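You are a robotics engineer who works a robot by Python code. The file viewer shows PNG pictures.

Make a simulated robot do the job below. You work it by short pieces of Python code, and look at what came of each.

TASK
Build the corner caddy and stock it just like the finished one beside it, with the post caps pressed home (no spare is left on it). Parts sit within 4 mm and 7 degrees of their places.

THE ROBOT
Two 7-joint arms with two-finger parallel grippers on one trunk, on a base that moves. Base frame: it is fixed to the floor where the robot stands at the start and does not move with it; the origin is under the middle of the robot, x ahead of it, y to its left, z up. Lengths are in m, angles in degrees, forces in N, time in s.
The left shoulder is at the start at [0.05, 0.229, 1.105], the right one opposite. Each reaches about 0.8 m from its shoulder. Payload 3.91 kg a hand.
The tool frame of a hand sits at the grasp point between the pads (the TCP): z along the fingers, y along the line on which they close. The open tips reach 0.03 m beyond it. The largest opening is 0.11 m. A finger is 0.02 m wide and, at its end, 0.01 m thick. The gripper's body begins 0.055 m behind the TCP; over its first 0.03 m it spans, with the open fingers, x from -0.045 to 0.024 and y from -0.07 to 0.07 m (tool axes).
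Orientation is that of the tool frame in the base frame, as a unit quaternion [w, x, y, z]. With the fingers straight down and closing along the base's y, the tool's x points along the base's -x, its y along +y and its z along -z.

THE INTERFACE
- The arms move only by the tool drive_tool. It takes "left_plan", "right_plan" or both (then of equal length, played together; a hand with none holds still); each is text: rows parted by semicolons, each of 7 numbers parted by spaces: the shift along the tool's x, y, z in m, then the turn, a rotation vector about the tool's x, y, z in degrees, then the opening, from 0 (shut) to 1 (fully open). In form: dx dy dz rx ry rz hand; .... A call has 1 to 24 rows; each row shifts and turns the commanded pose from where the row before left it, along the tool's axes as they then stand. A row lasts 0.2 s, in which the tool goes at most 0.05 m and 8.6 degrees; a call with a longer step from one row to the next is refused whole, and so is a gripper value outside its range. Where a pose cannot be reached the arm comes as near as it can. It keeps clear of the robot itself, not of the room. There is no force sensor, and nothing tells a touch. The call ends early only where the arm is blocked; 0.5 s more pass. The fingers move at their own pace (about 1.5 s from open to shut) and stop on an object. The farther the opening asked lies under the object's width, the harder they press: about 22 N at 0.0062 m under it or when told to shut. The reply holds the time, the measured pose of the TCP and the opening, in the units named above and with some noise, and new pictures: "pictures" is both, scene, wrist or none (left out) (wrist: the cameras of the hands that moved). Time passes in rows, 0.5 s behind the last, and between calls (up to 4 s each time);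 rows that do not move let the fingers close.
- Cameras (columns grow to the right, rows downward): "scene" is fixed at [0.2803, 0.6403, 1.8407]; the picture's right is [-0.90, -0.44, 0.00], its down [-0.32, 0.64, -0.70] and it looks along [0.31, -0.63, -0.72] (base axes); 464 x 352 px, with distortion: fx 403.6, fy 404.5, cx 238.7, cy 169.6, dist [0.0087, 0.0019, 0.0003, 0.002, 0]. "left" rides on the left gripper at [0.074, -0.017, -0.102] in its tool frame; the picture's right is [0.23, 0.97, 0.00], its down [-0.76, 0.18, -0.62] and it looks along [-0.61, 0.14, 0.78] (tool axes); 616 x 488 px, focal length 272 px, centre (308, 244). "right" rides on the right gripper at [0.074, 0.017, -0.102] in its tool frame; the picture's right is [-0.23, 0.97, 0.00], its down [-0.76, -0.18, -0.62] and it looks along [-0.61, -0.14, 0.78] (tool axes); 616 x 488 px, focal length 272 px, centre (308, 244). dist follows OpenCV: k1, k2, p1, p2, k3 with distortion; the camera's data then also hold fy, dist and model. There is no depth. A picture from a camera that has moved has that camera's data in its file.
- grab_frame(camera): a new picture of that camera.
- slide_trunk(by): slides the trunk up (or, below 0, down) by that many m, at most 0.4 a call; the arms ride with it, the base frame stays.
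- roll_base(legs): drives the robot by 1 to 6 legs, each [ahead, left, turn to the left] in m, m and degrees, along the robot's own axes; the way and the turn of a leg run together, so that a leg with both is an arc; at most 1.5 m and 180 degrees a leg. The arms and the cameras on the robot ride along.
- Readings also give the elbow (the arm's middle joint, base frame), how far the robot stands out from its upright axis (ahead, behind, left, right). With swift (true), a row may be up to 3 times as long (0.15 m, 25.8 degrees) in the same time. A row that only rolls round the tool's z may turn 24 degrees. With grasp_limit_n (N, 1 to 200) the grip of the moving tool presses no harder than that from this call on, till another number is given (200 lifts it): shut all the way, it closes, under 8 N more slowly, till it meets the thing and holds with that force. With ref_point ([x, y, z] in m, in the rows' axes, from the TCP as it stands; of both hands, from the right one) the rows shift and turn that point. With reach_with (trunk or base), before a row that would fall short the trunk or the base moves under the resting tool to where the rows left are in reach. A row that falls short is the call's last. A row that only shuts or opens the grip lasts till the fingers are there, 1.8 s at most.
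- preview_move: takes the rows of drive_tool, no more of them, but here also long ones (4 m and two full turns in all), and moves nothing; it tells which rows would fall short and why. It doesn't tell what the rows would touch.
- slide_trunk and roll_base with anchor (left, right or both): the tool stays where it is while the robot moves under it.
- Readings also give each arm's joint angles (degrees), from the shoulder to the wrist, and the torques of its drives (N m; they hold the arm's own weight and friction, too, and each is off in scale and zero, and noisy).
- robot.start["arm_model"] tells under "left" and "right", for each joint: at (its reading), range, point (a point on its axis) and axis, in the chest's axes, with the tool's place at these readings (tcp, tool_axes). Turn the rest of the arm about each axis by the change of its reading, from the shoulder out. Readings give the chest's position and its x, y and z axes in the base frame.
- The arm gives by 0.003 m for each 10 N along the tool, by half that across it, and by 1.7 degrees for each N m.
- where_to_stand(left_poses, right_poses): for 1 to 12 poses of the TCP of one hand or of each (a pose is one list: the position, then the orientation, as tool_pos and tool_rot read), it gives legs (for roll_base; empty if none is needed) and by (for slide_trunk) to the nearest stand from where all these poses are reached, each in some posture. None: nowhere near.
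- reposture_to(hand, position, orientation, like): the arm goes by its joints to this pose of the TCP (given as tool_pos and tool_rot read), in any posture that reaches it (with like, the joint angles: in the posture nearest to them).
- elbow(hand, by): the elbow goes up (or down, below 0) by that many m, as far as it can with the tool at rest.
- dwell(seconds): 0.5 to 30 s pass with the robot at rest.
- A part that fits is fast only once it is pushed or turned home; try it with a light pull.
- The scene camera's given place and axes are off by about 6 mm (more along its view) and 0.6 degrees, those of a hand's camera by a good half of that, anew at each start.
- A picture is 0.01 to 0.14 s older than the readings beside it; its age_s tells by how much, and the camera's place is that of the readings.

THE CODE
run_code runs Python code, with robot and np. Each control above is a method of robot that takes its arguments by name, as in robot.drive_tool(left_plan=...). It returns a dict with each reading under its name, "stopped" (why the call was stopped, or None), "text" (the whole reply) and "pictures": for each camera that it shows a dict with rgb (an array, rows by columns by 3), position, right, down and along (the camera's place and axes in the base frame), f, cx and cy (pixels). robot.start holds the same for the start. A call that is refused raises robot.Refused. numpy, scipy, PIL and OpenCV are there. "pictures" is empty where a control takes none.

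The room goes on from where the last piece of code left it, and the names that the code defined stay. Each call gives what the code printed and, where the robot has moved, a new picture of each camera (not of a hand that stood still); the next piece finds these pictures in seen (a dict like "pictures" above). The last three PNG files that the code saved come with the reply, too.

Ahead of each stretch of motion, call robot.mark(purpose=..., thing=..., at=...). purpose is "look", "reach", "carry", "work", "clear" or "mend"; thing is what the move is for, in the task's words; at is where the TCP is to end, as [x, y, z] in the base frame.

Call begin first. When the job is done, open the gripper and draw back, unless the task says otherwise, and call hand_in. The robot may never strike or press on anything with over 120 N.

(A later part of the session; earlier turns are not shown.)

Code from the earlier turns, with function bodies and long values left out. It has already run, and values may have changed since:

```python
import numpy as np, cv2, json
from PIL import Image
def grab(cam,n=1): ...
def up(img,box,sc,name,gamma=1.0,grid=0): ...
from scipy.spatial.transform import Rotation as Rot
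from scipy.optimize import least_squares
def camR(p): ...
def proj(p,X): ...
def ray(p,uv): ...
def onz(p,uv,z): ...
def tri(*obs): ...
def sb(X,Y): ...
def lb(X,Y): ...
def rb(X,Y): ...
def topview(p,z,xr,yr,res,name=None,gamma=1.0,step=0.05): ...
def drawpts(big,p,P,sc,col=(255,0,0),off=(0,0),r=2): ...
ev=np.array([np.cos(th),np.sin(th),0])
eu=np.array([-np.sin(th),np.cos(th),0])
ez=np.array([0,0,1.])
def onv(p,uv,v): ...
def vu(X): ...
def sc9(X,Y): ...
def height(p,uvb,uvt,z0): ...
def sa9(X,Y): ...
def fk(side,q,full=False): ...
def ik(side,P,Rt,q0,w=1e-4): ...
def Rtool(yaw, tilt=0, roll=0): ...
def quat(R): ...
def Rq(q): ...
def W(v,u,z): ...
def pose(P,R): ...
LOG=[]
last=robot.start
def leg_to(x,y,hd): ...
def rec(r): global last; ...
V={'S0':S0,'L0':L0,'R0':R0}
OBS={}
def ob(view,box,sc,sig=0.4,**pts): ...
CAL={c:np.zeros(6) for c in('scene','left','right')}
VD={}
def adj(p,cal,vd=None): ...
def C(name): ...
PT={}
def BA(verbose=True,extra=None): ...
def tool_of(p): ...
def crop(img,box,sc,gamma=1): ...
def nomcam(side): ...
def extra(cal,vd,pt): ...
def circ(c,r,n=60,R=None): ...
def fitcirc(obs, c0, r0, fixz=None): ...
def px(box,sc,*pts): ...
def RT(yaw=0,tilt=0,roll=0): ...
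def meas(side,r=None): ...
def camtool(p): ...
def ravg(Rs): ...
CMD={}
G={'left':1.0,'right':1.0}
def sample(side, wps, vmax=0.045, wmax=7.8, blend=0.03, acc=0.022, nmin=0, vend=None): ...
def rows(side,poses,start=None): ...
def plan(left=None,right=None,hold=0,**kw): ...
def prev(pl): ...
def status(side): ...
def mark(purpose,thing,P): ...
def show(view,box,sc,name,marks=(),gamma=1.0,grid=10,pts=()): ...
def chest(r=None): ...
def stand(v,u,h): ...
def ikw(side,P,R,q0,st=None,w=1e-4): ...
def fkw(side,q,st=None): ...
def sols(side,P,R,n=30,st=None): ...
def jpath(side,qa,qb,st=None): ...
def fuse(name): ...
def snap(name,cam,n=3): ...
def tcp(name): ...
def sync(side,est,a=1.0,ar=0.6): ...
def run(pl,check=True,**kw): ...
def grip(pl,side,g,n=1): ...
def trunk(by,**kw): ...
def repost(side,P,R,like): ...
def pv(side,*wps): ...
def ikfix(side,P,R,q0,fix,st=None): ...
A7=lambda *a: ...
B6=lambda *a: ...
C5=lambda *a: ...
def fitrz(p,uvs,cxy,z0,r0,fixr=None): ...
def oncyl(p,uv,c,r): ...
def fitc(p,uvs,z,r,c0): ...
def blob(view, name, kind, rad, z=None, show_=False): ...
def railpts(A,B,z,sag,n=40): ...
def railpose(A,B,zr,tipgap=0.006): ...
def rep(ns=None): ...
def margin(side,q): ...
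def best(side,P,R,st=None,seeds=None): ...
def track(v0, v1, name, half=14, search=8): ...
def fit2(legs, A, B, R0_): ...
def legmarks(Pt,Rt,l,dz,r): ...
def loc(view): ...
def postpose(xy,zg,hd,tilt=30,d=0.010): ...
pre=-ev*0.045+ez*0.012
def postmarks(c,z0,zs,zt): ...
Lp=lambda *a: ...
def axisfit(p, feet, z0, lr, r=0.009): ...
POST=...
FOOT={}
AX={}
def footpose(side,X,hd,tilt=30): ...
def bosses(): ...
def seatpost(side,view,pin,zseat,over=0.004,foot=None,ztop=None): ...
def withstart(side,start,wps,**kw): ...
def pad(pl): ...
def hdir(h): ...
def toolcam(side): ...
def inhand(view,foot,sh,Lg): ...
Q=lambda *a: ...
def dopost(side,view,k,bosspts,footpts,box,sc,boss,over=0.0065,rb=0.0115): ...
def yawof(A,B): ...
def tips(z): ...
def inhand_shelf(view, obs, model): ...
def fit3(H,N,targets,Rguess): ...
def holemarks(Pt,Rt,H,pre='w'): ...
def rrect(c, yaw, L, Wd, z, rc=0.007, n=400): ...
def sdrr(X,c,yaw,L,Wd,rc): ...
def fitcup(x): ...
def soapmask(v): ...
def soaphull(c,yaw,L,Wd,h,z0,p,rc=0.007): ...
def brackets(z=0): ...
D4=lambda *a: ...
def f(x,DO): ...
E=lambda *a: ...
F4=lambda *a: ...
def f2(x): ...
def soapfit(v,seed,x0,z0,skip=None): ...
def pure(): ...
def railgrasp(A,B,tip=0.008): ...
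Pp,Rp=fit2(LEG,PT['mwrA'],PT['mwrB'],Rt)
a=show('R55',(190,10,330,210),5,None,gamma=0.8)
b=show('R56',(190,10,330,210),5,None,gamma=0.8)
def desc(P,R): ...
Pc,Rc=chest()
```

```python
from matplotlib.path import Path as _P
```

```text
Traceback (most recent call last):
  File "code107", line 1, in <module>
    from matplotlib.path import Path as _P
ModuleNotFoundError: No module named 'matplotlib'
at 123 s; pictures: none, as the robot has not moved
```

```python
def boxpts(xr,yr,zr,d=0.012):
    g=[np.linspace(a,b,max(2,int(np.ceil((b-a)/d))+1)) for a,b in(xr,yr,zr)]
    X=np.array(np.meshgrid(*g,indexing='ij')).reshape(3,-1).T
    k=np.any([np.isclose(X[:,i],e) for i,rr in enumerate((xr,yr,zr)) for e in rr],axis=0); return X[k]
def handpts(side,g):
    w=0.055*g; s=1 if side=='right' else -1
    return {'fing':np.vstack([boxpts((-.01,.01),(w,w+.012),(-.055,.03),.008),boxpts((-.01,.01),(-w-.012,-w),(-.055,.03),.008)]),
     'body':np.vstack([boxpts((-.045,.024),(-max(.054,w+.015),max(.054,w+.015)),(-.085,-.055)),boxpts((-.045,.045),(-.054,.054),(-.16,-.085))]),
     'cam':boxpts((.04,.10),(s*.017-.03,s*.017+.03),(-.14,-.085))}
def vuz(X): X=np.atleast_2d(X); return np.c_[X@ev,X@eu,X[:,2]]
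def dprism(Q,poly,z0,z1):
    c=np.array(poly,np.float32)*1000; d=np.array([-cv2.pointPolygonTest(c,(float(q[0]*1000),float(q[1]*1000)),True)/1000 for q in Q])
    h=np.maximum(Q[:,2]-z1,z0-Q[:,2]); return np.where((d<0)&(h<0),np.maximum(d,h),np.hypot(np.maximum(d,0),np.maximum(h,0)))
def dcyl(Q,c,r,z0,z1):
    d=np.hypot(Q[:,0]-c[0],Q[:,1]-c[1])-r; h=np.maximum(Q[:,2]-z1,z0-Q[:,2]); return np.where((d<0)&(h<0),np.maximum(d,h),np.hypot(np.maximum(d,0),np.maximum(h,0)))
CADDY=[(0.782,-0.032),(0.645,0.108),(0.60,0.05),(0.578,-0.025),(0.595,-0.10),(0.636,-0.162)]
OBST={'caddy':('p',CADDY,0.72,0.95),'model':('p',[(0.90,-0.36),(0.835,-0.45),(0.83,-0.55),(0.885,-0.64),(1.04,-0.5)],0.72,1.14),
 'wall':('p',[(1.048,-1),(1.048,1),(1.2,1),(1.2,-1)],0,2),'sill':('p',[(1.01,-1),(1.01,1),(1.2,1),(1.2,-1)],0.95,1.01),
 'cup':('c',(0.698,-0.458),0.029,0.72,0.793)}
for k in (2,4,6): OBST['post%d'%k]=('c',vu(np.r_[POST[k][:2],0])[:2],0.009,0.72,0.875)
def dobst(Q,o): return dprism(Q,*o[1:]) if o[0]=='p' else dcyl(Q,*o[1:])
def clear(pl,held=None,thr=0.04,skip=(),q0=None,st=None):
    Pc,Rc=st or chest(); out={}; ALL={}
    for side,ps in pl.items():
        q=np.array((q0 or {}).get(side,last[side+'_joint angles']),float); ALL[side]=[]; mm=99
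        for i,(P,R,g) in enumerate(ps):
            q,e,a=ikw(side,P,R,q,(Pc,Rc),3e-4); mm=min(mm,margin(side,q)); pts=fk(side,q,True)[2]@Rc.T+Pc
            parts={k:(P+v@R.T,0) for k,v in handpts(side,g).items()}
            wr=P-0.19*R[:,2]; parts['fore']=(np.linspace(pts[3],wr,12),0.052); parts['upper']=(np.linspace(pts[1],pts[3],10),0.06)
            if held and side in held: parts['held']=(P+held[side]@R.T,0)
            ALL[side].append(parts)
            for pn,(X,rr) in parts.items():
                Q=vuz(X)
                for on,o in OBST.items():
                    if on in skip: continue
                    d=dobst(Q,o).min()-rr
                    if d<out.get((side,pn,on),(thr,))[0]: out[side,pn,on]=(round(float(d),3),i)
        print(side,'n',len(ps),'end q',q.round(0),'min margin',round(mm),'elbow',vu(pts[3]).round(3))
    if len(ALL)==2:
        from scipy.spatial.distance import cdist
        print('arms',min((round(float(cdist(a[0],b[0]).min()-a[1]-b[1]),3),i,m,n) for i,(A_,B_) in enumerate(zip(ALL['left'],ALL['right'])) for m,a in A_.items() for n,b in B_.items()))
    for k,v in sorted(out.items(),key=lambda x:x[1]): print('  ',k,v)
ZG=0.834-0.0175
PL,RL=postpose(POST[2],ZG,0); PR,RR=postpose(POST[6],ZG,0)
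P0,R0_=CMD['right']
pre2=W(-0.028,0,0.035)
wR=[(Pp+ez*0.055,Rp,0.14),(W(0.76,-0.13,1.035),RT(45,12),0.25),(W(0.90,-0.245,0.93),RT(5,28),0.34),(PR+pre2,RR,0.34),(PR,RR,0.30)]
wL=[(W(0.90,0.02,1.02),RT(0,18),0.4),(PL+pre2+W(-0.01,0,0.04),RL,0.34),(PL+pre2,RL,0.34),(PL,RL,0.30)]
sv=CMD['right']; gv=G['right']; CMD['right']=(Pp,Rp); G['right']=0.14
pl=plan(left=wL,right=wR,vend=0.008); CMD['right']=sv; G['right']=gv
clear(pl); 
```

```text
left n 18 end q [  74.    7. -103.   58. -126.   54. -111.] min margin 14 elbow [0.725 0.181 1.099]
right n 18 end q [ 71.  33. -96.  75.  51. -51.  59.] min margin 19 elbow [ 0.686 -0.444  1.097]
arms (0.061, 7, 'cam', 'body')
   ('left', 'fing', 'post2') (0.008, 17)
   ('right', 'fing', 'post6') (0.008, 17)
   ('left', 'body', 'post2') (0.01, 17)
   ('right', 'body', 'post6') (0.01, 17)
   ('right', 'fing', 'caddy') (0.011, 0)
   ('left', 'fing', 'wall') (0.024, 17)
   ('left', 'body', 'sill') (0.026, 17)
   ('right', 'fore', 'model') (0.027, 17)
   ('left', 'cam', 'caddy') (0.028, 13)
   ('right', 'fing', 'wall') (0.032, 17)
   ('right', 'body', 'sill') (0.033, 17)
   ('left', 'body', 'wall') (0.037, 17)
at 123 s; pictures: none, as the robot has not moved
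```

```python
mark('clear','rail',Pp+ez*0.055)
pl0={'right':[(Pp-ez*0.0005,Rp,0.0),(Pp-ez*0.0005,Rp,0.14)]}
run(pl0)
pl=plan(left=wL,right=wR,vend=0.008)
mark('reach','short post',PL)
run(pl)
snap('L60','left'); snap('R60','right')
show('L60',(0,0,616,488),2,'a.png',marks=postmarks(POST[2],0.7235,0.834,0.875)+postmarks(POST[4],0.7235,0.834,0.875),pts=['r3L','r3R'])
show('R60',(0,0,616,488),2,'b.png',marks=postmarks(POST[6],0.7235,0.834,0.875)+postmarks(POST[4],0.7235,0.834,0.875),pts=['r3L','r3R'])
```

```text
{"right joints allow a turn about the tool's z of": [60.0, -200.0]}
right vuz [ 0.6092 -0.0257  0.9743] err mm [ 0.7 -1.1  0.7] deg [ 0.17 -0.11  0.12] w 0.0157 q [90.7, 3.9, -95.5, 123.7, 87.4, -85.0, 32.3] tq [10.1, 0.38, 6.3, 0.77, 0.02, 0.04, 0.08]
t 124.0 chest [0.3559, -0.1462, 1.1894]
{"left joints allow a turn about the tool's z of": [70.0, -300.0], "right joints allow a turn about the tool's z of": [180.0, -250.0]}
left vuz [ 0.9975 -0.0332  0.8257] err mm [-2.5  0.1  0.5] deg [ 0.03  0.14 -0.09] w 0.0336 q [74.2, 7.2, -103.0, 59.1, -126.2, 54.9, -111.1] tq [10.15, -1.35, 6.64, 1.67, -0.48, -0.21, -0.06]
right vuz [ 0.9911 -0.2587  0.8252] err mm [-1.4  0.3  0. ] deg [ 0.03  0.14 -0.09] w 0.033 q [71.1, 33.0, -96.7, 75.3, 51.1, -51.1, 59.4] tq [14.74, 1.29, 6.56, 1.24, -0.25, 0.31, 0.05]
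t 128.3 chest [0.3564, -0.1467, 1.187]
at 128 s; pictures: scene, right, left, a.png, b.png
```

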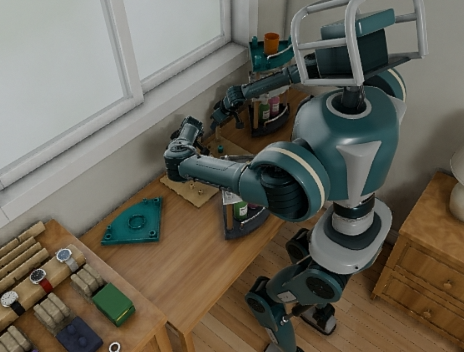

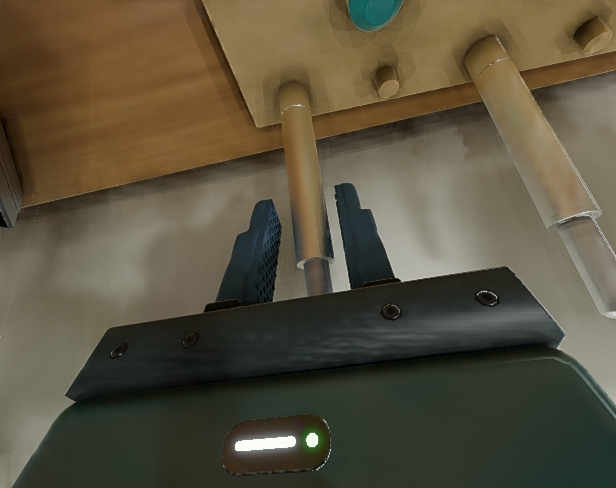

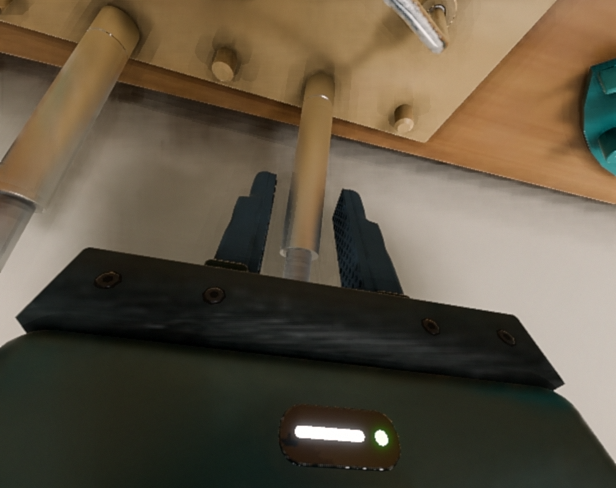

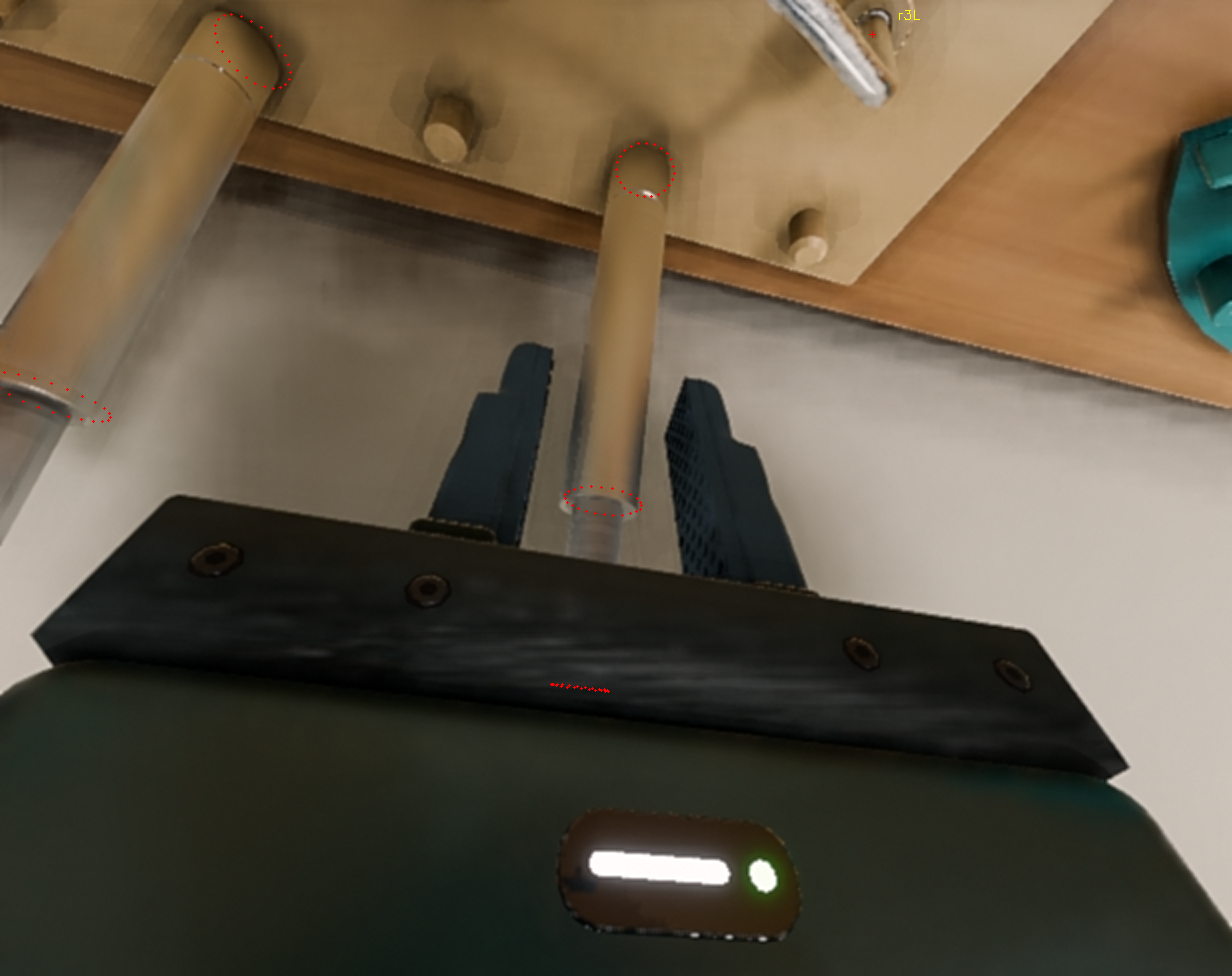

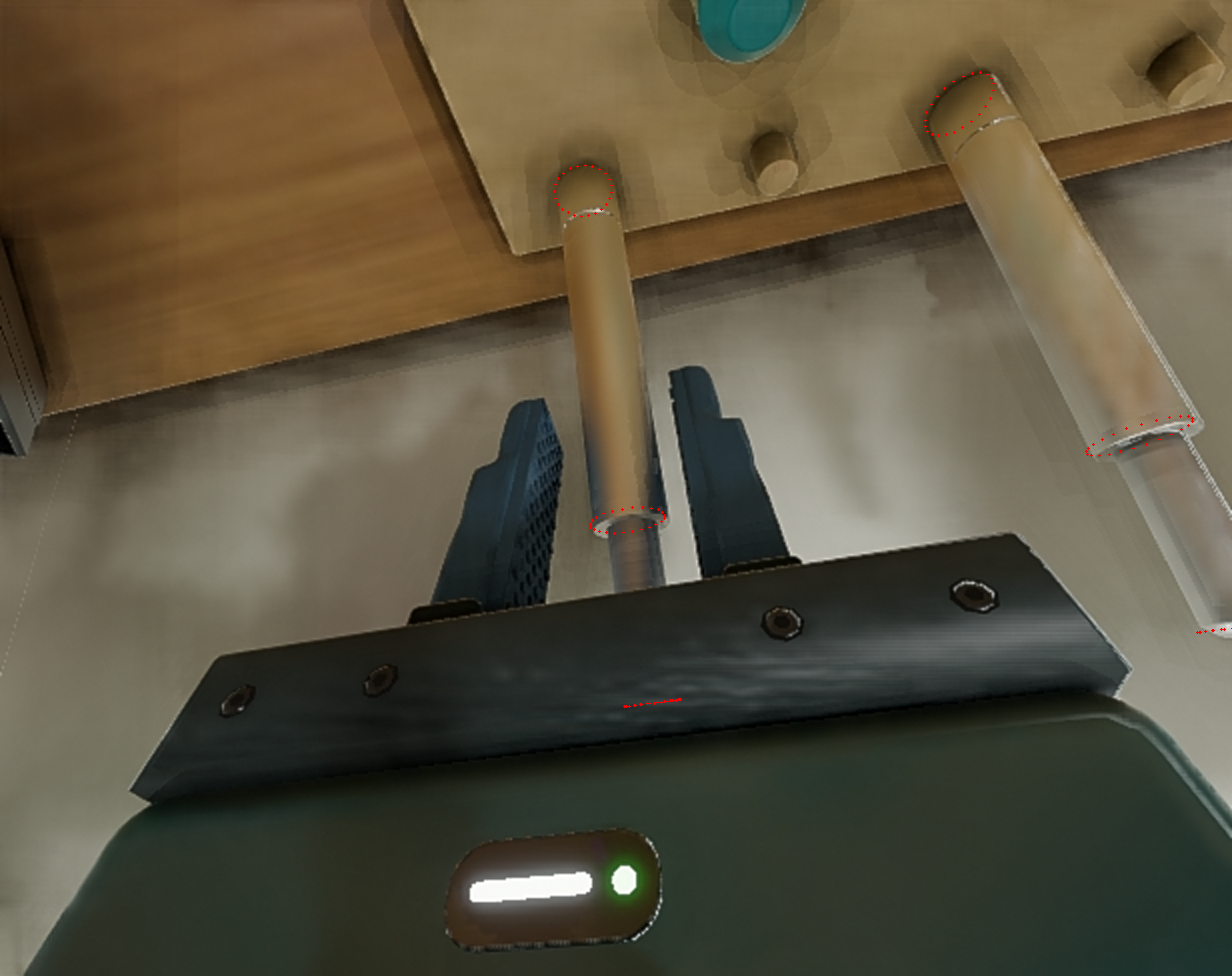

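```python
show('L60',(270,50,360,290),5,'a.png',marks=postmarks(POST[2],0.7235,0.834,0.875),gamma=0.7)
show('R60',(260,60,350,300),5,'b.png',marks=postmarks(POST[6],0.7235,0.834,0.875),gamma=0.7)
Image.fromarray(np.hstack([np.array(Image.open('a.png')),np.array(Image.open('b.png'))])).save('c.png')
for vw,uv,k in(('L60',(599/2,502/2),2),('R60',(631/2,524/2),6)):
    Pt,Rt=tcp(vw); X=onv(C(vw),uv,vu(np.r_[POST[k][:2],0])[0]); print(vw,vu(X),(X-Pt)@Rt)
print(FOOT,AX)
```

```text
L60 [ 1.005  -0.0343  0.8342] [-0.0103 -0.0007 -0.0037]
R60 [ 0.9975 -0.2583  0.8349] [-0.0096  0.0017 -0.0051]
{'left': array([0.0664, 0.    , 0.1268]), 'right': array([ 0.0666, -0.0006,  0.1265])} {'left': array([-0.4959,  0.0007, -0.8684]), 'right': array([-0.5049, -0.0011, -0.8632])}
at 128 s; pictures: a.png, b.png, c.png
```

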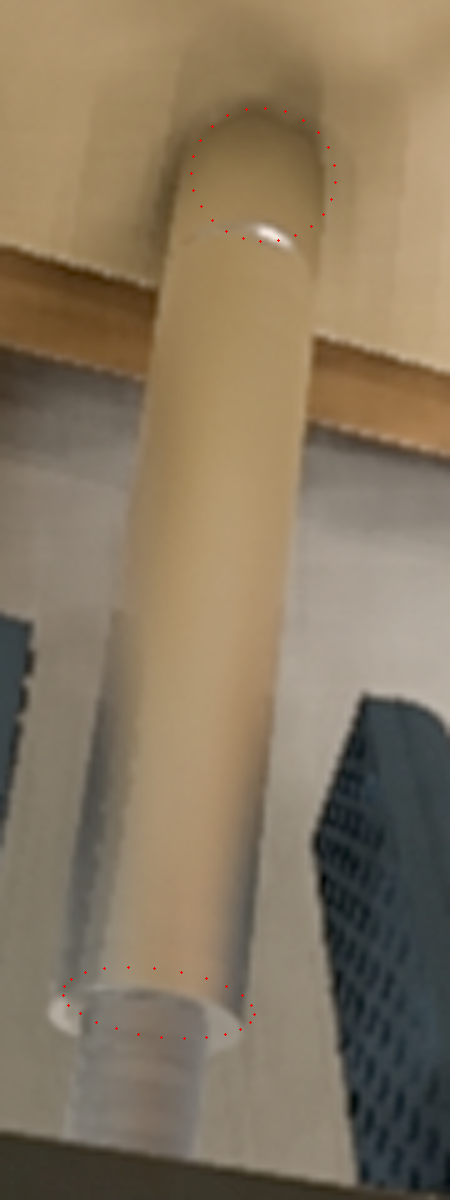

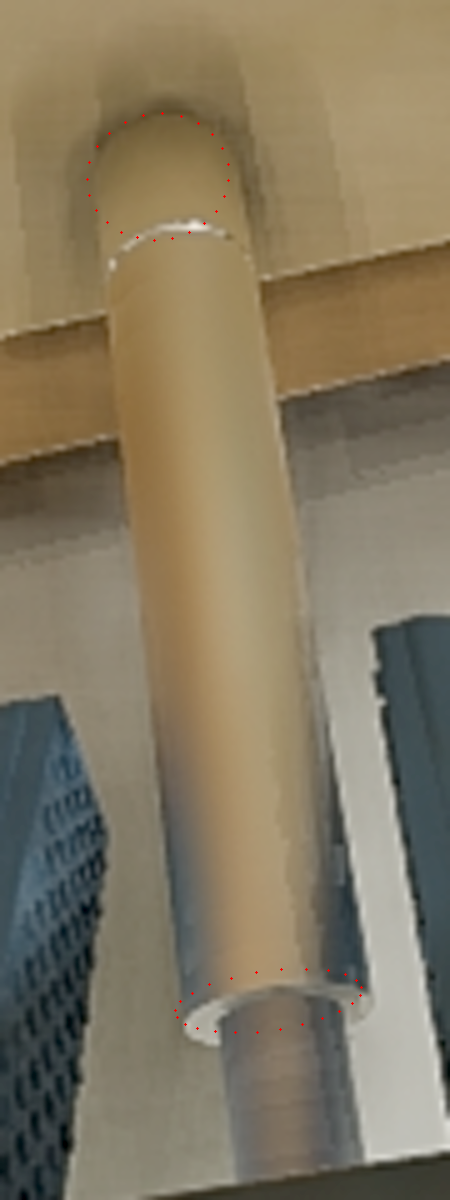

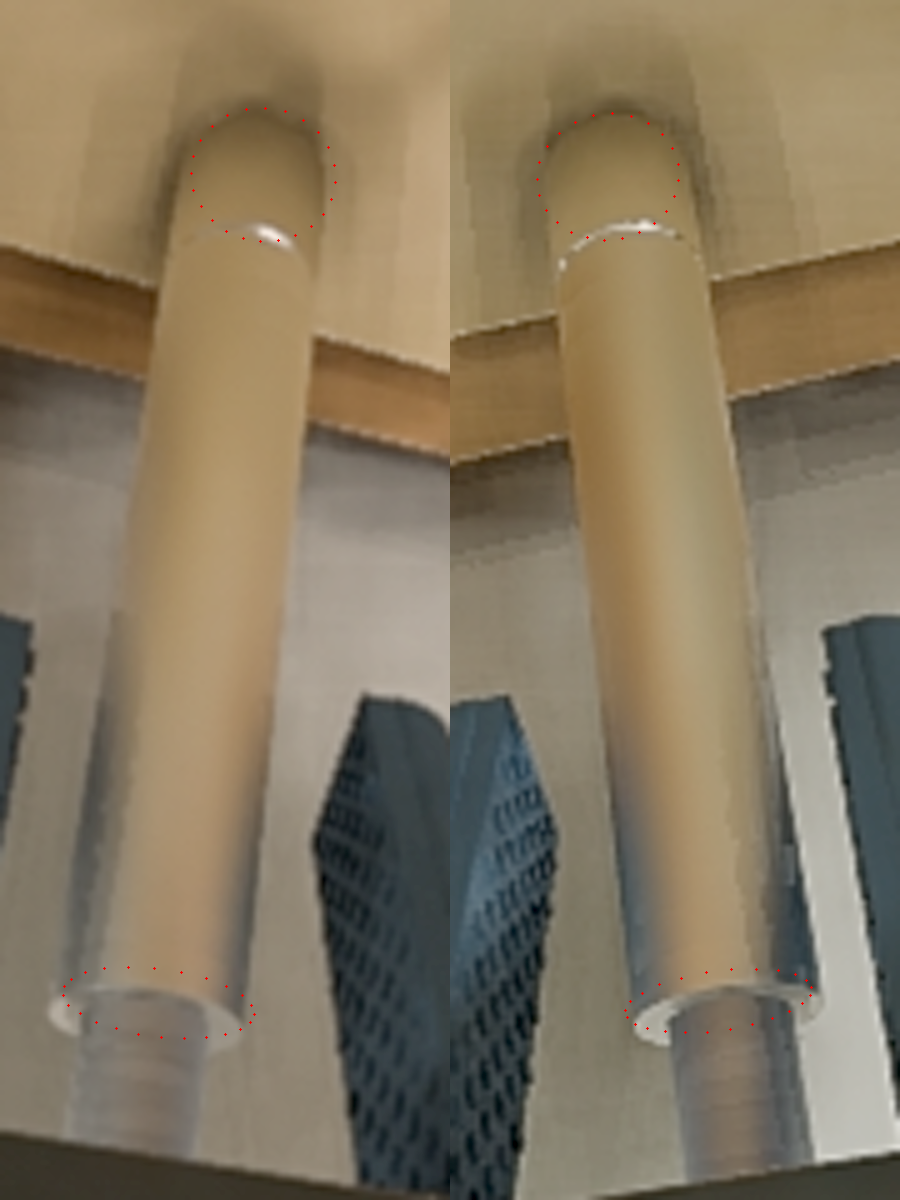

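```python
PL2=CMD['left'][0]+CMD['left'][1]@np.array([0,-0.0009,0]); PR2=CMD['right'][0]+CMD['right'][1]@np.array([0,0.0016,0])
pl={'left':[(PL2,RL,0.24),(PL2,RL,0.2),(PL2,RL,0.05)],'right':[(PR2,RR,0.24),(PR2,RR,0.2),(PR2,RR,0.05)]}
run(pl)
snap('L61','left'); snap('R61','right')
a=show('L61',(270,50,360,290),5,None,marks=postmarks(POST[2],0.7235,0.8355,0.875),gamma=0.7)
b=show('R61',(260,60,350,300),5,None,marks=postmarks(POST[6],0.7235,0.8355,0.875),gamma=0.7)
Image.fromarray(np.hstack([a,b])).save('c.png')
```

```text
{"left joints allow a turn about the tool's z of": [70.0, -300.0], "right joints allow a turn about the tool's z of": [180.0, -250.0]}
left vuz [ 0.9997 -0.0326  0.8273] err mm [-0.3  1.6  2.1] deg [ 0.03  0.14 -0.09] w 0.017 q [74.3, 7.0, -102.9, 58.9, -126.1, 55.0, -111.3] tq [10.44, -1.49, 6.59, 1.53, -0.44, -0.2, -0.07]
right vuz [ 0.9923 -0.2586  0.8262] err mm [-0.2 -1.2  1. ] deg [ 0.05 -0.08 -0.09] w 0.0172 q [71.1, 32.8, -96.7, 75.1, 51.0, -51.2, 59.5] tq [14.85, 1.68, 6.44, 1.22, -0.24, 0.28, 0.06]
t 129.2 chest [0.3564, -0.1467, 1.187]
at 129 s; pictures: scene, right, left, c.png
```

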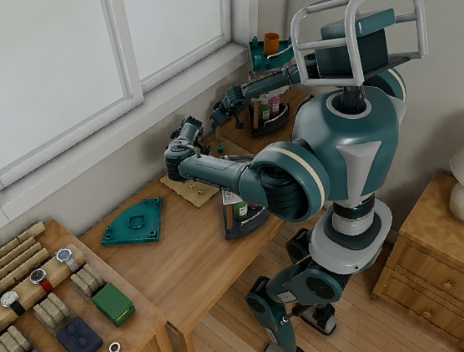

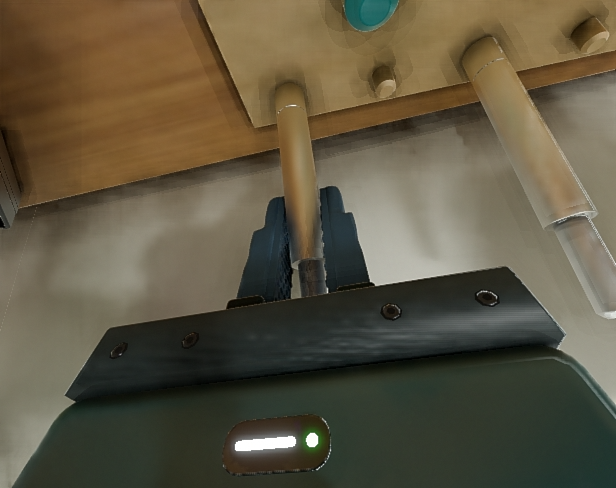

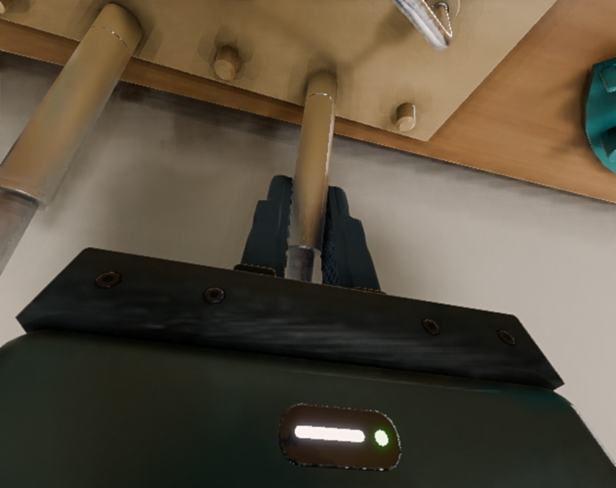

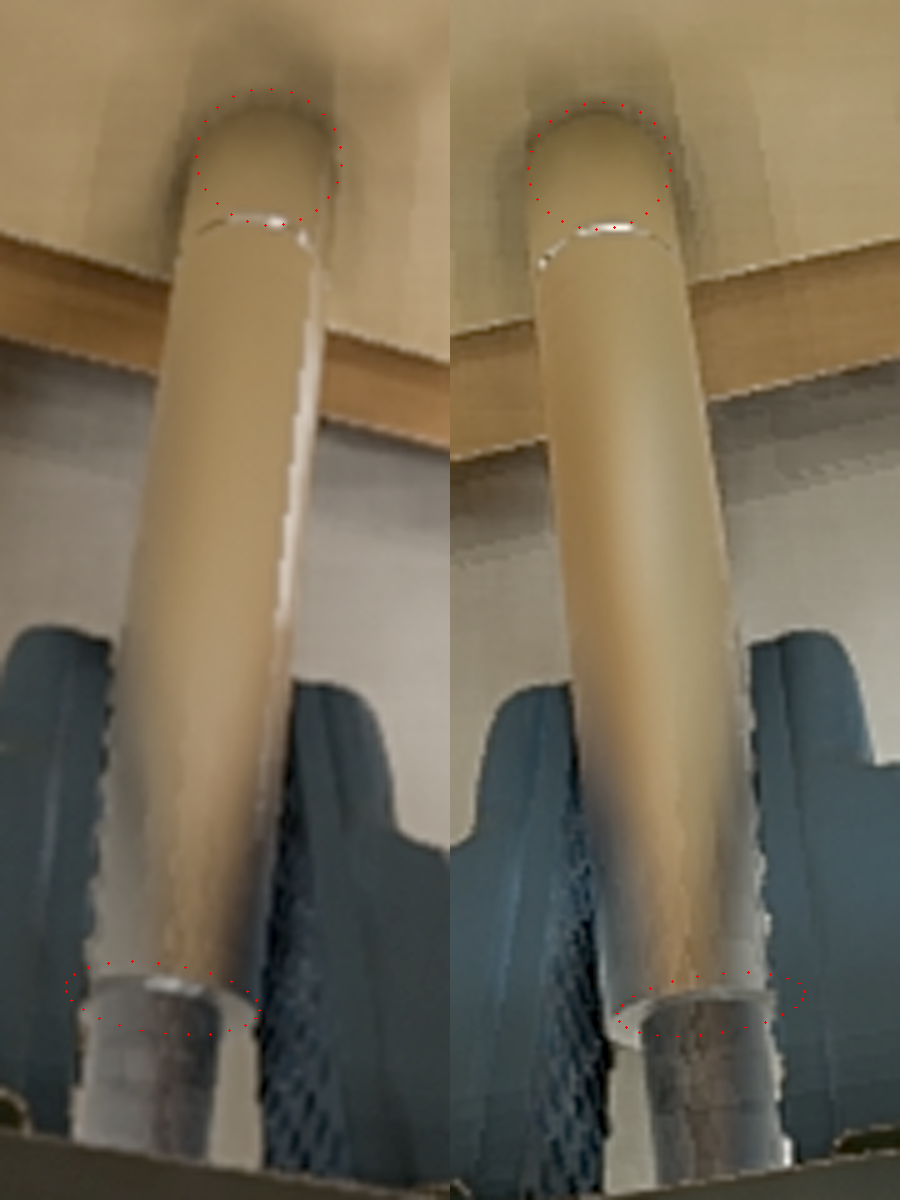

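```python
FOOT['left'],AX['left'],e=inhand('L61',px((270,50),5,(195,145),(215,115),(262,100),(310,115),(328,150)),px((270,50),5,(157,1010))[0],0.1115); print(FOOT['left'],AX['left'],e)
FOOT['right'],AX['right'],e=inhand('R61',px((260,60),5,(83,150),(110,120),(150,110),(195,120),(218,150)),px((260,60),5,(257,1020))[0],0.1115); print(FOOT['right'],AX['right'],e)
for s,vw,k in(('left','L61',2),('right','R61',6)):
    Pt,Rt=tcp(vw); print(s,vu(Pt+Rt@FOOT[s]),(np.r_[POST[k][:2],0.7235]-Pt)@Rt)
def heldpost(s):
    Rz=Rot.align_vectors([AX[s]],[ez])[0].as_matrix()
    return np.vstack([circ(FOOT[s]+AX[s]*h,0.009,8,Rz) for h in np.linspace(0,0.11,6)])
OBST.pop('post2',None)
PH,RH=footpose('left',PT['mwA']+ez*0.029,-55)
P0=CMD['left'][0]
wL=[(P0+ez*0.030,RL,0.05),(P0+W(-0.045,0,0.105),RL,0.05),(W(0.88,-0.04,1.075),RT(-15,30),0.05),(PH+W(0.05,0.01,0.035),RT(-50,30),0.05),(PH+ez*0.015,RH,0.05),(PH,RH,0.05)]
pl=plan(left=wL,vend=0.008)
pl2=dict(pl); pl2['right']=[(*CMD['right'],0.15)]*len(pl['left'])
clear(pl2,held={'left':heldpost('left')}); prev(pl); print(vu(PH))
```

```text
[0.0458 0.     0.0919] [-0.4978  0.001  -0.8673] [ 0.3  0.4  0.1  0.3  0.9 -0.  -0.1]
[0.0472 0.     0.0893] [-0.5004  0.0015 -0.8658] [ 0.   0.1  0.4  0.4  0.4  0.7 -0. ]
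left [ 1.0054 -0.0336  0.7248] [0.0467 0.0003 0.0929]
right [ 0.9963 -0.2591  0.7257] [0.0472 0.0001 0.0918]
left n 15 end q [  99.   14.  -88.  135. -109.   76. -110.] min margin 9 elbow [0.73  0.22  1.234]
right n 15 end q [ 71.  33. -97.  75.  51. -51.  60.] min margin 50 elbow [ 0.688 -0.444  1.097]
arms (0.115, 0, 'body', 'body')
   ('right', 'fing', 'post6') (-0.002, 14)
   ('left', 'held', 'caddy') (0.005, 14)
   ('right', 'body', 'post6') (0.01, 0)
   ('left', 'body', 'sill') (0.012, 1)
   ('left', 'fing', 'wall') (0.024, 0)
   ('right', 'fore', 'model') (0.027, 14)
   ('right', 'fing', 'wall') (0.032, 14)
   ('left', 'held', 'wall') (0.033, 0)
   ('right', 'body', 'sill') (0.033, 14)
   ('left', 'body', 'wall') (0.037, 0)
15 rows: every row is in reach
[ 0.6485 -0.1255  1.0573]
at 129 s; pictures: scene
```

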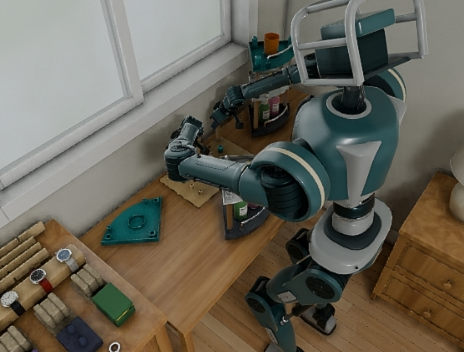

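```python
FOOT['left']=np.array([0.0462,0,0.0922]); FOOT['right']=np.array([0.0472,0,0.0905])
PH,RH=footpose('left',PT['mwA']+ez*0.029,-55)
wL=[(P0+ez*0.034,RL,0.05),(P0+W(-0.045,0,0.105),RL,0.05),(W(0.88,-0.04,1.075),RT(-15,30),0.05),(PH+W(0.05,0.01,0.035),RT(-50,30),0.05),(PH+ez*0.015,RH,0.05),(PH,RH,0.05)]
pl=plan(left=wL,vend=0.008)
mark('carry','short post',PH)
run(pl)
snap('L62','left')
Pt,Rt=tcp('L62')
mk=[circ(PT['mwA'],0.0113,30),(circ(Pt+Rt@FOOT['left'],0.0088,24),(0,255,0)),circ(PT['mwC'],0.0113,30),circ(PT['mwrA'],0.005,20)]
show('L62',(0,0,616,488),2,'a.png',marks=mk)
show('L62',(280,20,370,120),10,'b.png',marks=mk)
```

```text
{"left joints allow a turn about the tool's z of": [70.0, -40.0]}
left vuz [ 0.6469 -0.1259  1.059 ] err mm [-1.8 -0.2  1.2] deg [ 0.14 -0.1   0.18] w 0.017 q [99.8, 13.8, -87.9, 134.9, -108.2, 75.3, -109.6] tq [5.58, 0.38, 6.89, -0.01, -0.66, -0.27, -0.11]
t 132.6 chest [0.3557, -0.1464, 1.1862]
at 133 s; pictures: scene, left, a.png, b.png
```

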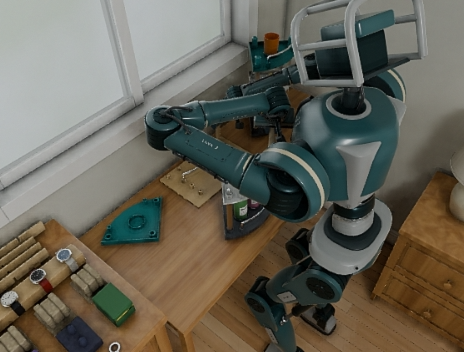

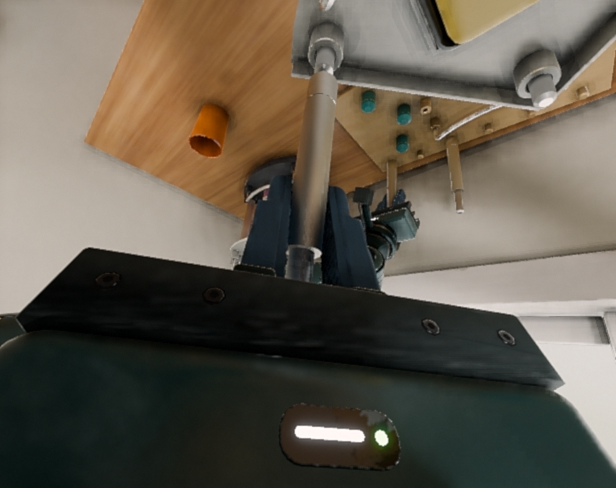

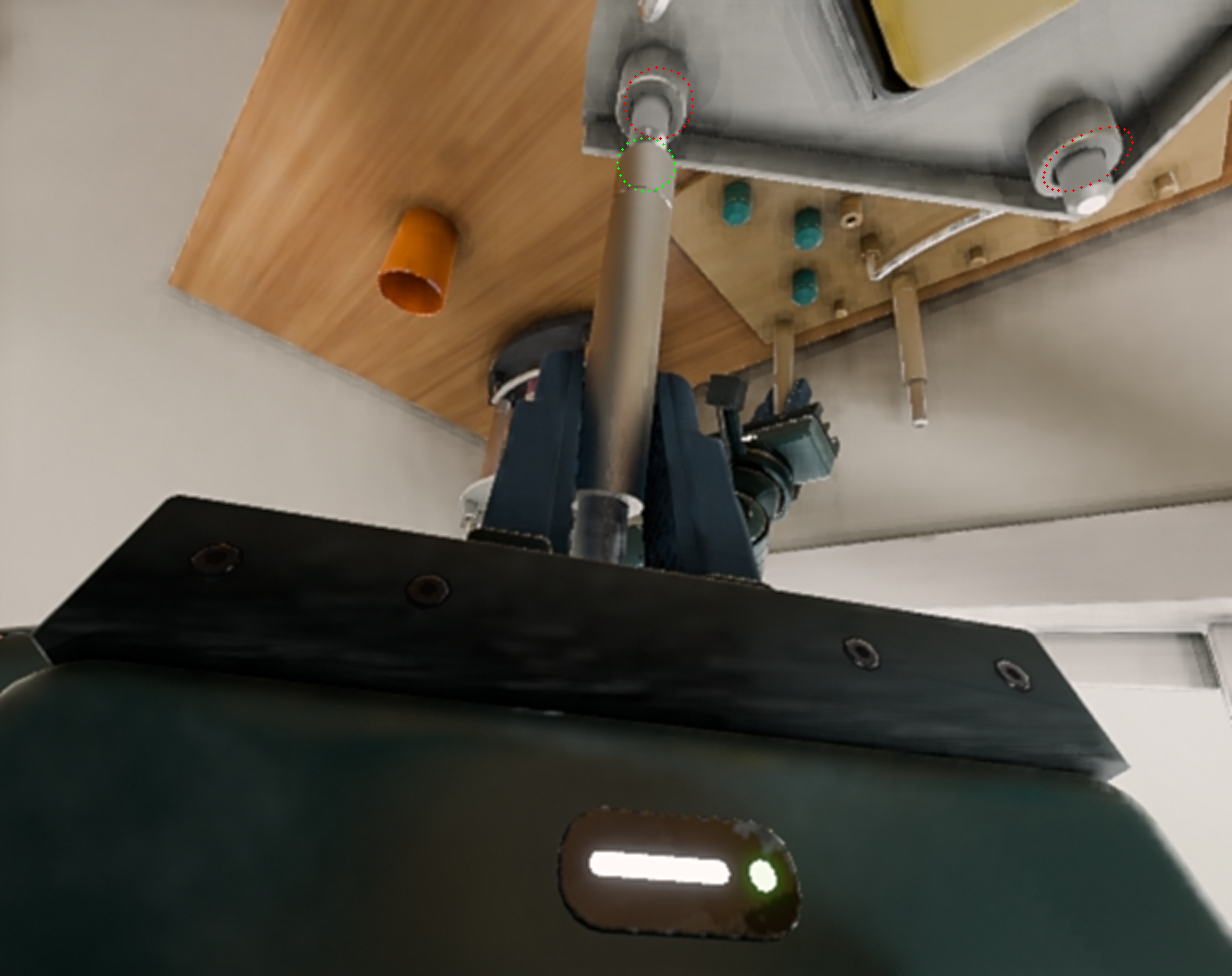

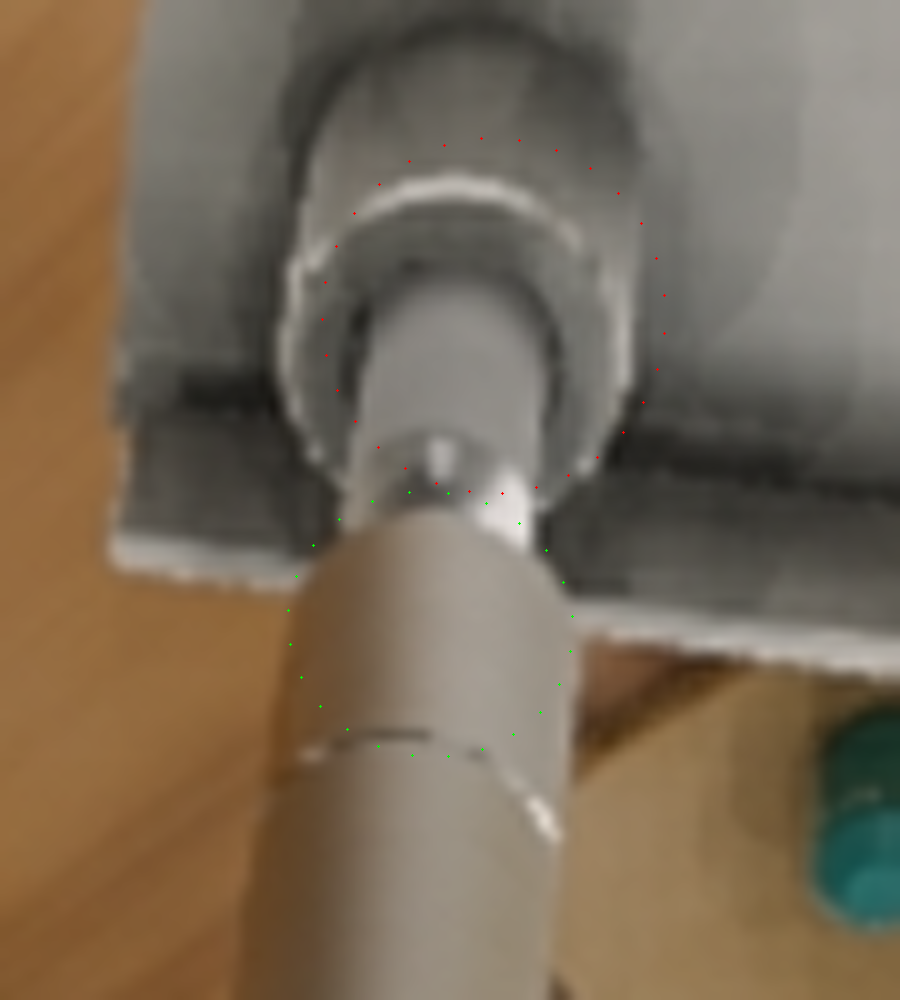

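```python
show('L62',(500,40,580,120),10,'a.png',marks=[circ(PT['mwC'],0.0113,30),circ(PT['mwC']+ez*0.0214,0.004,16)])
show('L62',(350,80,480,170),8,'b.png',pts=['cap1','cap2','cap3','r3R','r2R'])
p=C('L62')
bp=[(280,350),(295,265),(370,200),(455,178),(545,203),(610,280),(630,370),(590,470),(310,455)]
c,e=fitc(p,px((280,20),10,*bp),PT['mwA'][2],0.0113,PT['mwA']); print(vu(c-PT['mwA'])*1000,e)
print(fitcirc([(p,px((280,20),10,*bp))],PT['mwA'],0.0113,PT['mwA'][2]))
fp=[(300,585),(335,545),(385,518),(435,508),(490,525),(540,560),(572,610)]
ft,e=fitc(p,px((280,20),10,*fp),(Pt+Rt@FOOT['left'])[2],0.0088,c); print(vu(ft-c)*1000,vu(Pt+Rt@FOOT['left']-c)*1000,e)
print(inhand('L62',px((280,20),10,*fp),px((270,50),5,(157,1010))[0],0.1115))
```

```text
[ 0.0879 -3.5389  0.    ] 0.2234187241293902
(array([ 0.6079, -0.2722,  0.9258,  0.0117]), np.float64(0.1468657758600157))
[-0.4714  1.9389 29.4345] [-1.4141  2.5493 29.4345] 0.1188827294573688
(array([0.0453, 0.    , 0.0922]), array([-0.4973,  0.0029, -0.8676]), array([0.3, 0.6, 0.4, 0.1, 0.1, 0.3, 0.8, 0.2, 0.2]))
at 133 s; pictures: a.png, b.png
```

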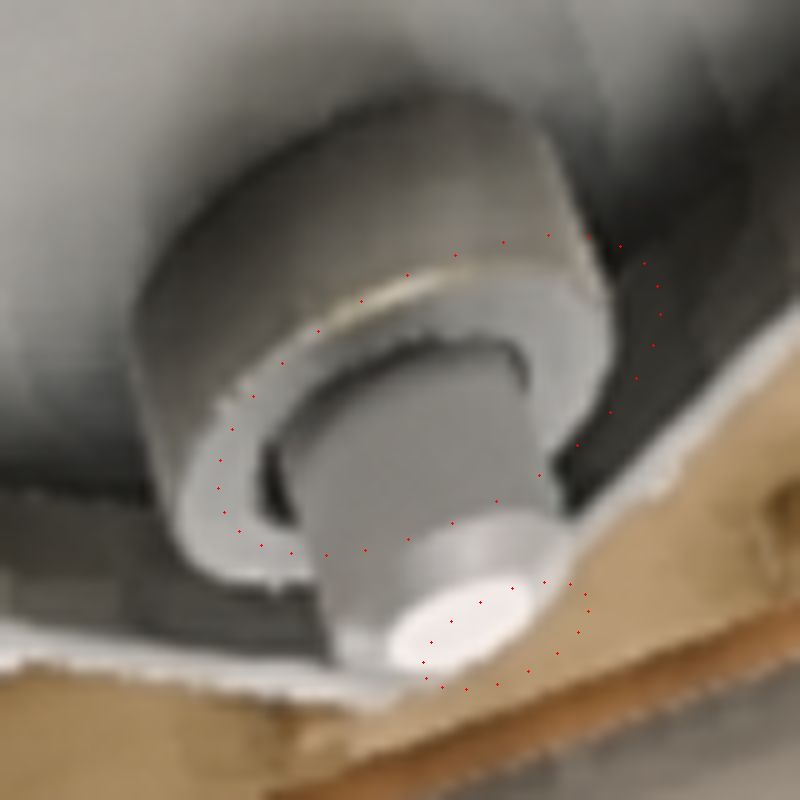

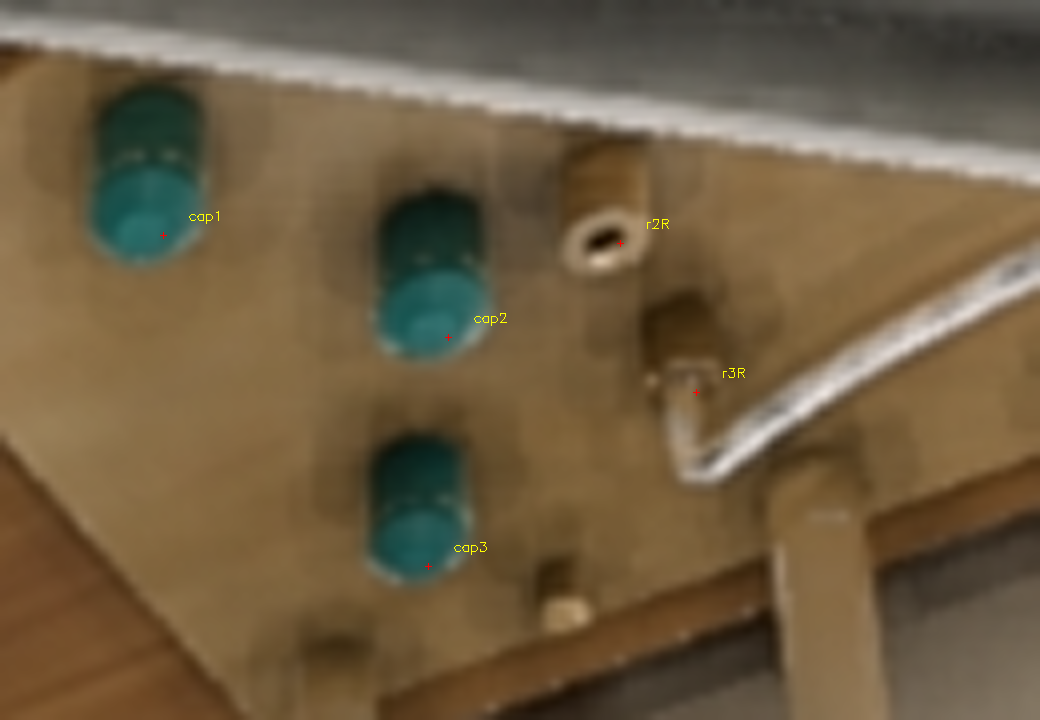

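```python
OBS[('L62','mwA')]=(proj(p,c)[0],0.3)
ob('L62',(500,40),10,0.4,mwC=(395,424)); ob('L62',(350,80),8,0.4,r2R=(603,240)); ob('L62',(350,80),8,0.8,r3R=(682,383),cap1=(140,228),cap2=(431,325),cap3=(416,553))
def loc2(view,sp=0.002,sr=0.15):
    p=V[view]; ns=[n for v,n in OBS if v==view and n in PT]
    def f(x):
        q=adj(p,CAL[p['cam']],x)
        return np.r_[((proj(q,np.array([PT[n] for n in ns]))-np.array([OBS[view,n][0] for n in ns]))/np.array([OBS[view,n][1] for n in ns])[:,None]).ravel(),x/np.r_[[sp]*3,[np.radians(sr)]*3]]
    o=least_squares(f,np.zeros(6),x_scale=.001); VD[view]=o.x
    print(view,'shift',(vu(o.x[:3])*1000).round(1),vu(np.degrees(o.x[3:])).round(2),'res',{n:round(float(np.linalg.norm(proj(C(view),PT[n])[0]-OBS[view,n][0])),1) for n in ns})
    return tcp(view)
for f in (loc,loc2):
    Pt,Rt=f('L62'); p=C('L62')
    c,e=fitc(p,px((280,20),10,*bp),PT['mwA'][2],0.0115,PT['mwA'])
    ft,e=fitc(p,px((280,20),10,*fp),(Pt+Rt@FOOT['left'])[2],0.0088,c); print(vu(c-PT['mwA'])*1000,vu(ft-c)*1000,vu(Pt+Rt@FOOT['left']-c)*1000,vu(Pt+Rt@np.array([0.0453,0,0.0922])-c)*1000,vu(Rt@AX['left']))
print({k:(vu(v[:3])*1000).round(1) for k,v in VD.items() if k[0]=='L'})
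```

```text
L62 shift [ 0.3  2.4 -1.7] res {'mwA': 0.9, 'mwC': 0.6, 'r2R': 0.9, 'r3R': 1.4, 'cap1': 2.0, 'cap2': 2.0, 'cap3': 2.0}
[ 0.4205 -0.6521  0.    ] [-0.1045  1.3947 28.0408] [-1.0364  1.9968 28.0408] [-0.5901  1.3571 28.4898] [-0.0046 -0.0017  1.    ]
L62 shift [-0.4  2.4 -3. ] [-0.01 -0.5  -0.08] res {'mwA': 0.3, 'mwC': 0.3, 'r2R': 0.2, 'r3R': 0.6, 'cap1': 1.3, 'cap2': 1.3, 'cap3': 1.3}
[ 0.2971 -0.3079  0.    ] [ 0.1114  0.9976 27.1447] [-0.8012  1.5851 27.1447] [-0.3576  0.9453 27.5963] [-0.0099 -0.0014  1.    ]
{'L0': array([-0.2,  0. ,  0.3]), 'L1': array([-0.1,  0.3,  0.5]), 'L2': array([ 0.1, -0.2,  0.2]), 'L6': array([-0.5, -0.3,  0.2]), 'L22': array([-0.2,  0. , -0. ]), 'L24': array([-0.2,  0.8, -0.1]), 'L27': array([-0.1,  0.4, -0.6]), 'L33': array([ 0.2,  0.1, -0.1]), 'L62': array([-0.4,  2.4, -3. ])}
at 133 s; pictures: none, as the robot has not moved
```

```python
print(vu(CMD['left'][0]),vu(Pt))
foot=(2*ft+Pt+Rt@np.array([0.0455,0,0.0922]))/3
Pt,Rt=tcp('L62'); sync('left',(Pt,Rt),1.0,0.5)
P0,R0_=CMD['left']; f=(foot-Pt)@Rt; X=np.r_[c[:2],0]; zs=PT['mwA'][2]
wp=[(X+ez*(zs+0.023)-R0_@f,None),(X+ez*(zs-0.005)-R0_@f,None)]
mark('work','short post',wp[-1][0]+ez*0.005)
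run(plan(left=wp,vmax=0.007,acc=0.005,blend=0.002))
snap('L63','left')
Pt,Rt=tcp('L63')
mk=[circ(PT['mwA'],0.0113,30),(circ(Pt+Rt@f,0.0088,24),(0,255,0))]
show('L63',(280,30,370,130),10,'b.png',marks=mk)
a=show('L62',(260,160,380,300),5,None,gamma=0.7); b=show('L63',(260,160,380,300),5,None,gamma=0.7); Image.fromarray(np.hstack([a,b])).save('a.png')
```

```text
[ 0.6486 -0.1257  1.0578] [ 0.6471 -0.1246  1.0559]
{"left joints allow a turn about the tool's z of": [150.0, -310.0]}
left vuz [ 0.6483 -0.1263  1.0293] err mm [ 0.6 -0.7  5.6] deg [-0.16  0.14  0.05] w 0.017 q [96.5, 13.3, -92.7, 135.4, -115.1, 74.0, -107.8] tq [4.82, -0.91, 4.81, 0.54, -0.19, -0.06, -0.04]
t 134.0 chest [0.3556, -0.1465, 1.1863]
at 134 s; pictures: scene, left, b.png, a.png
```

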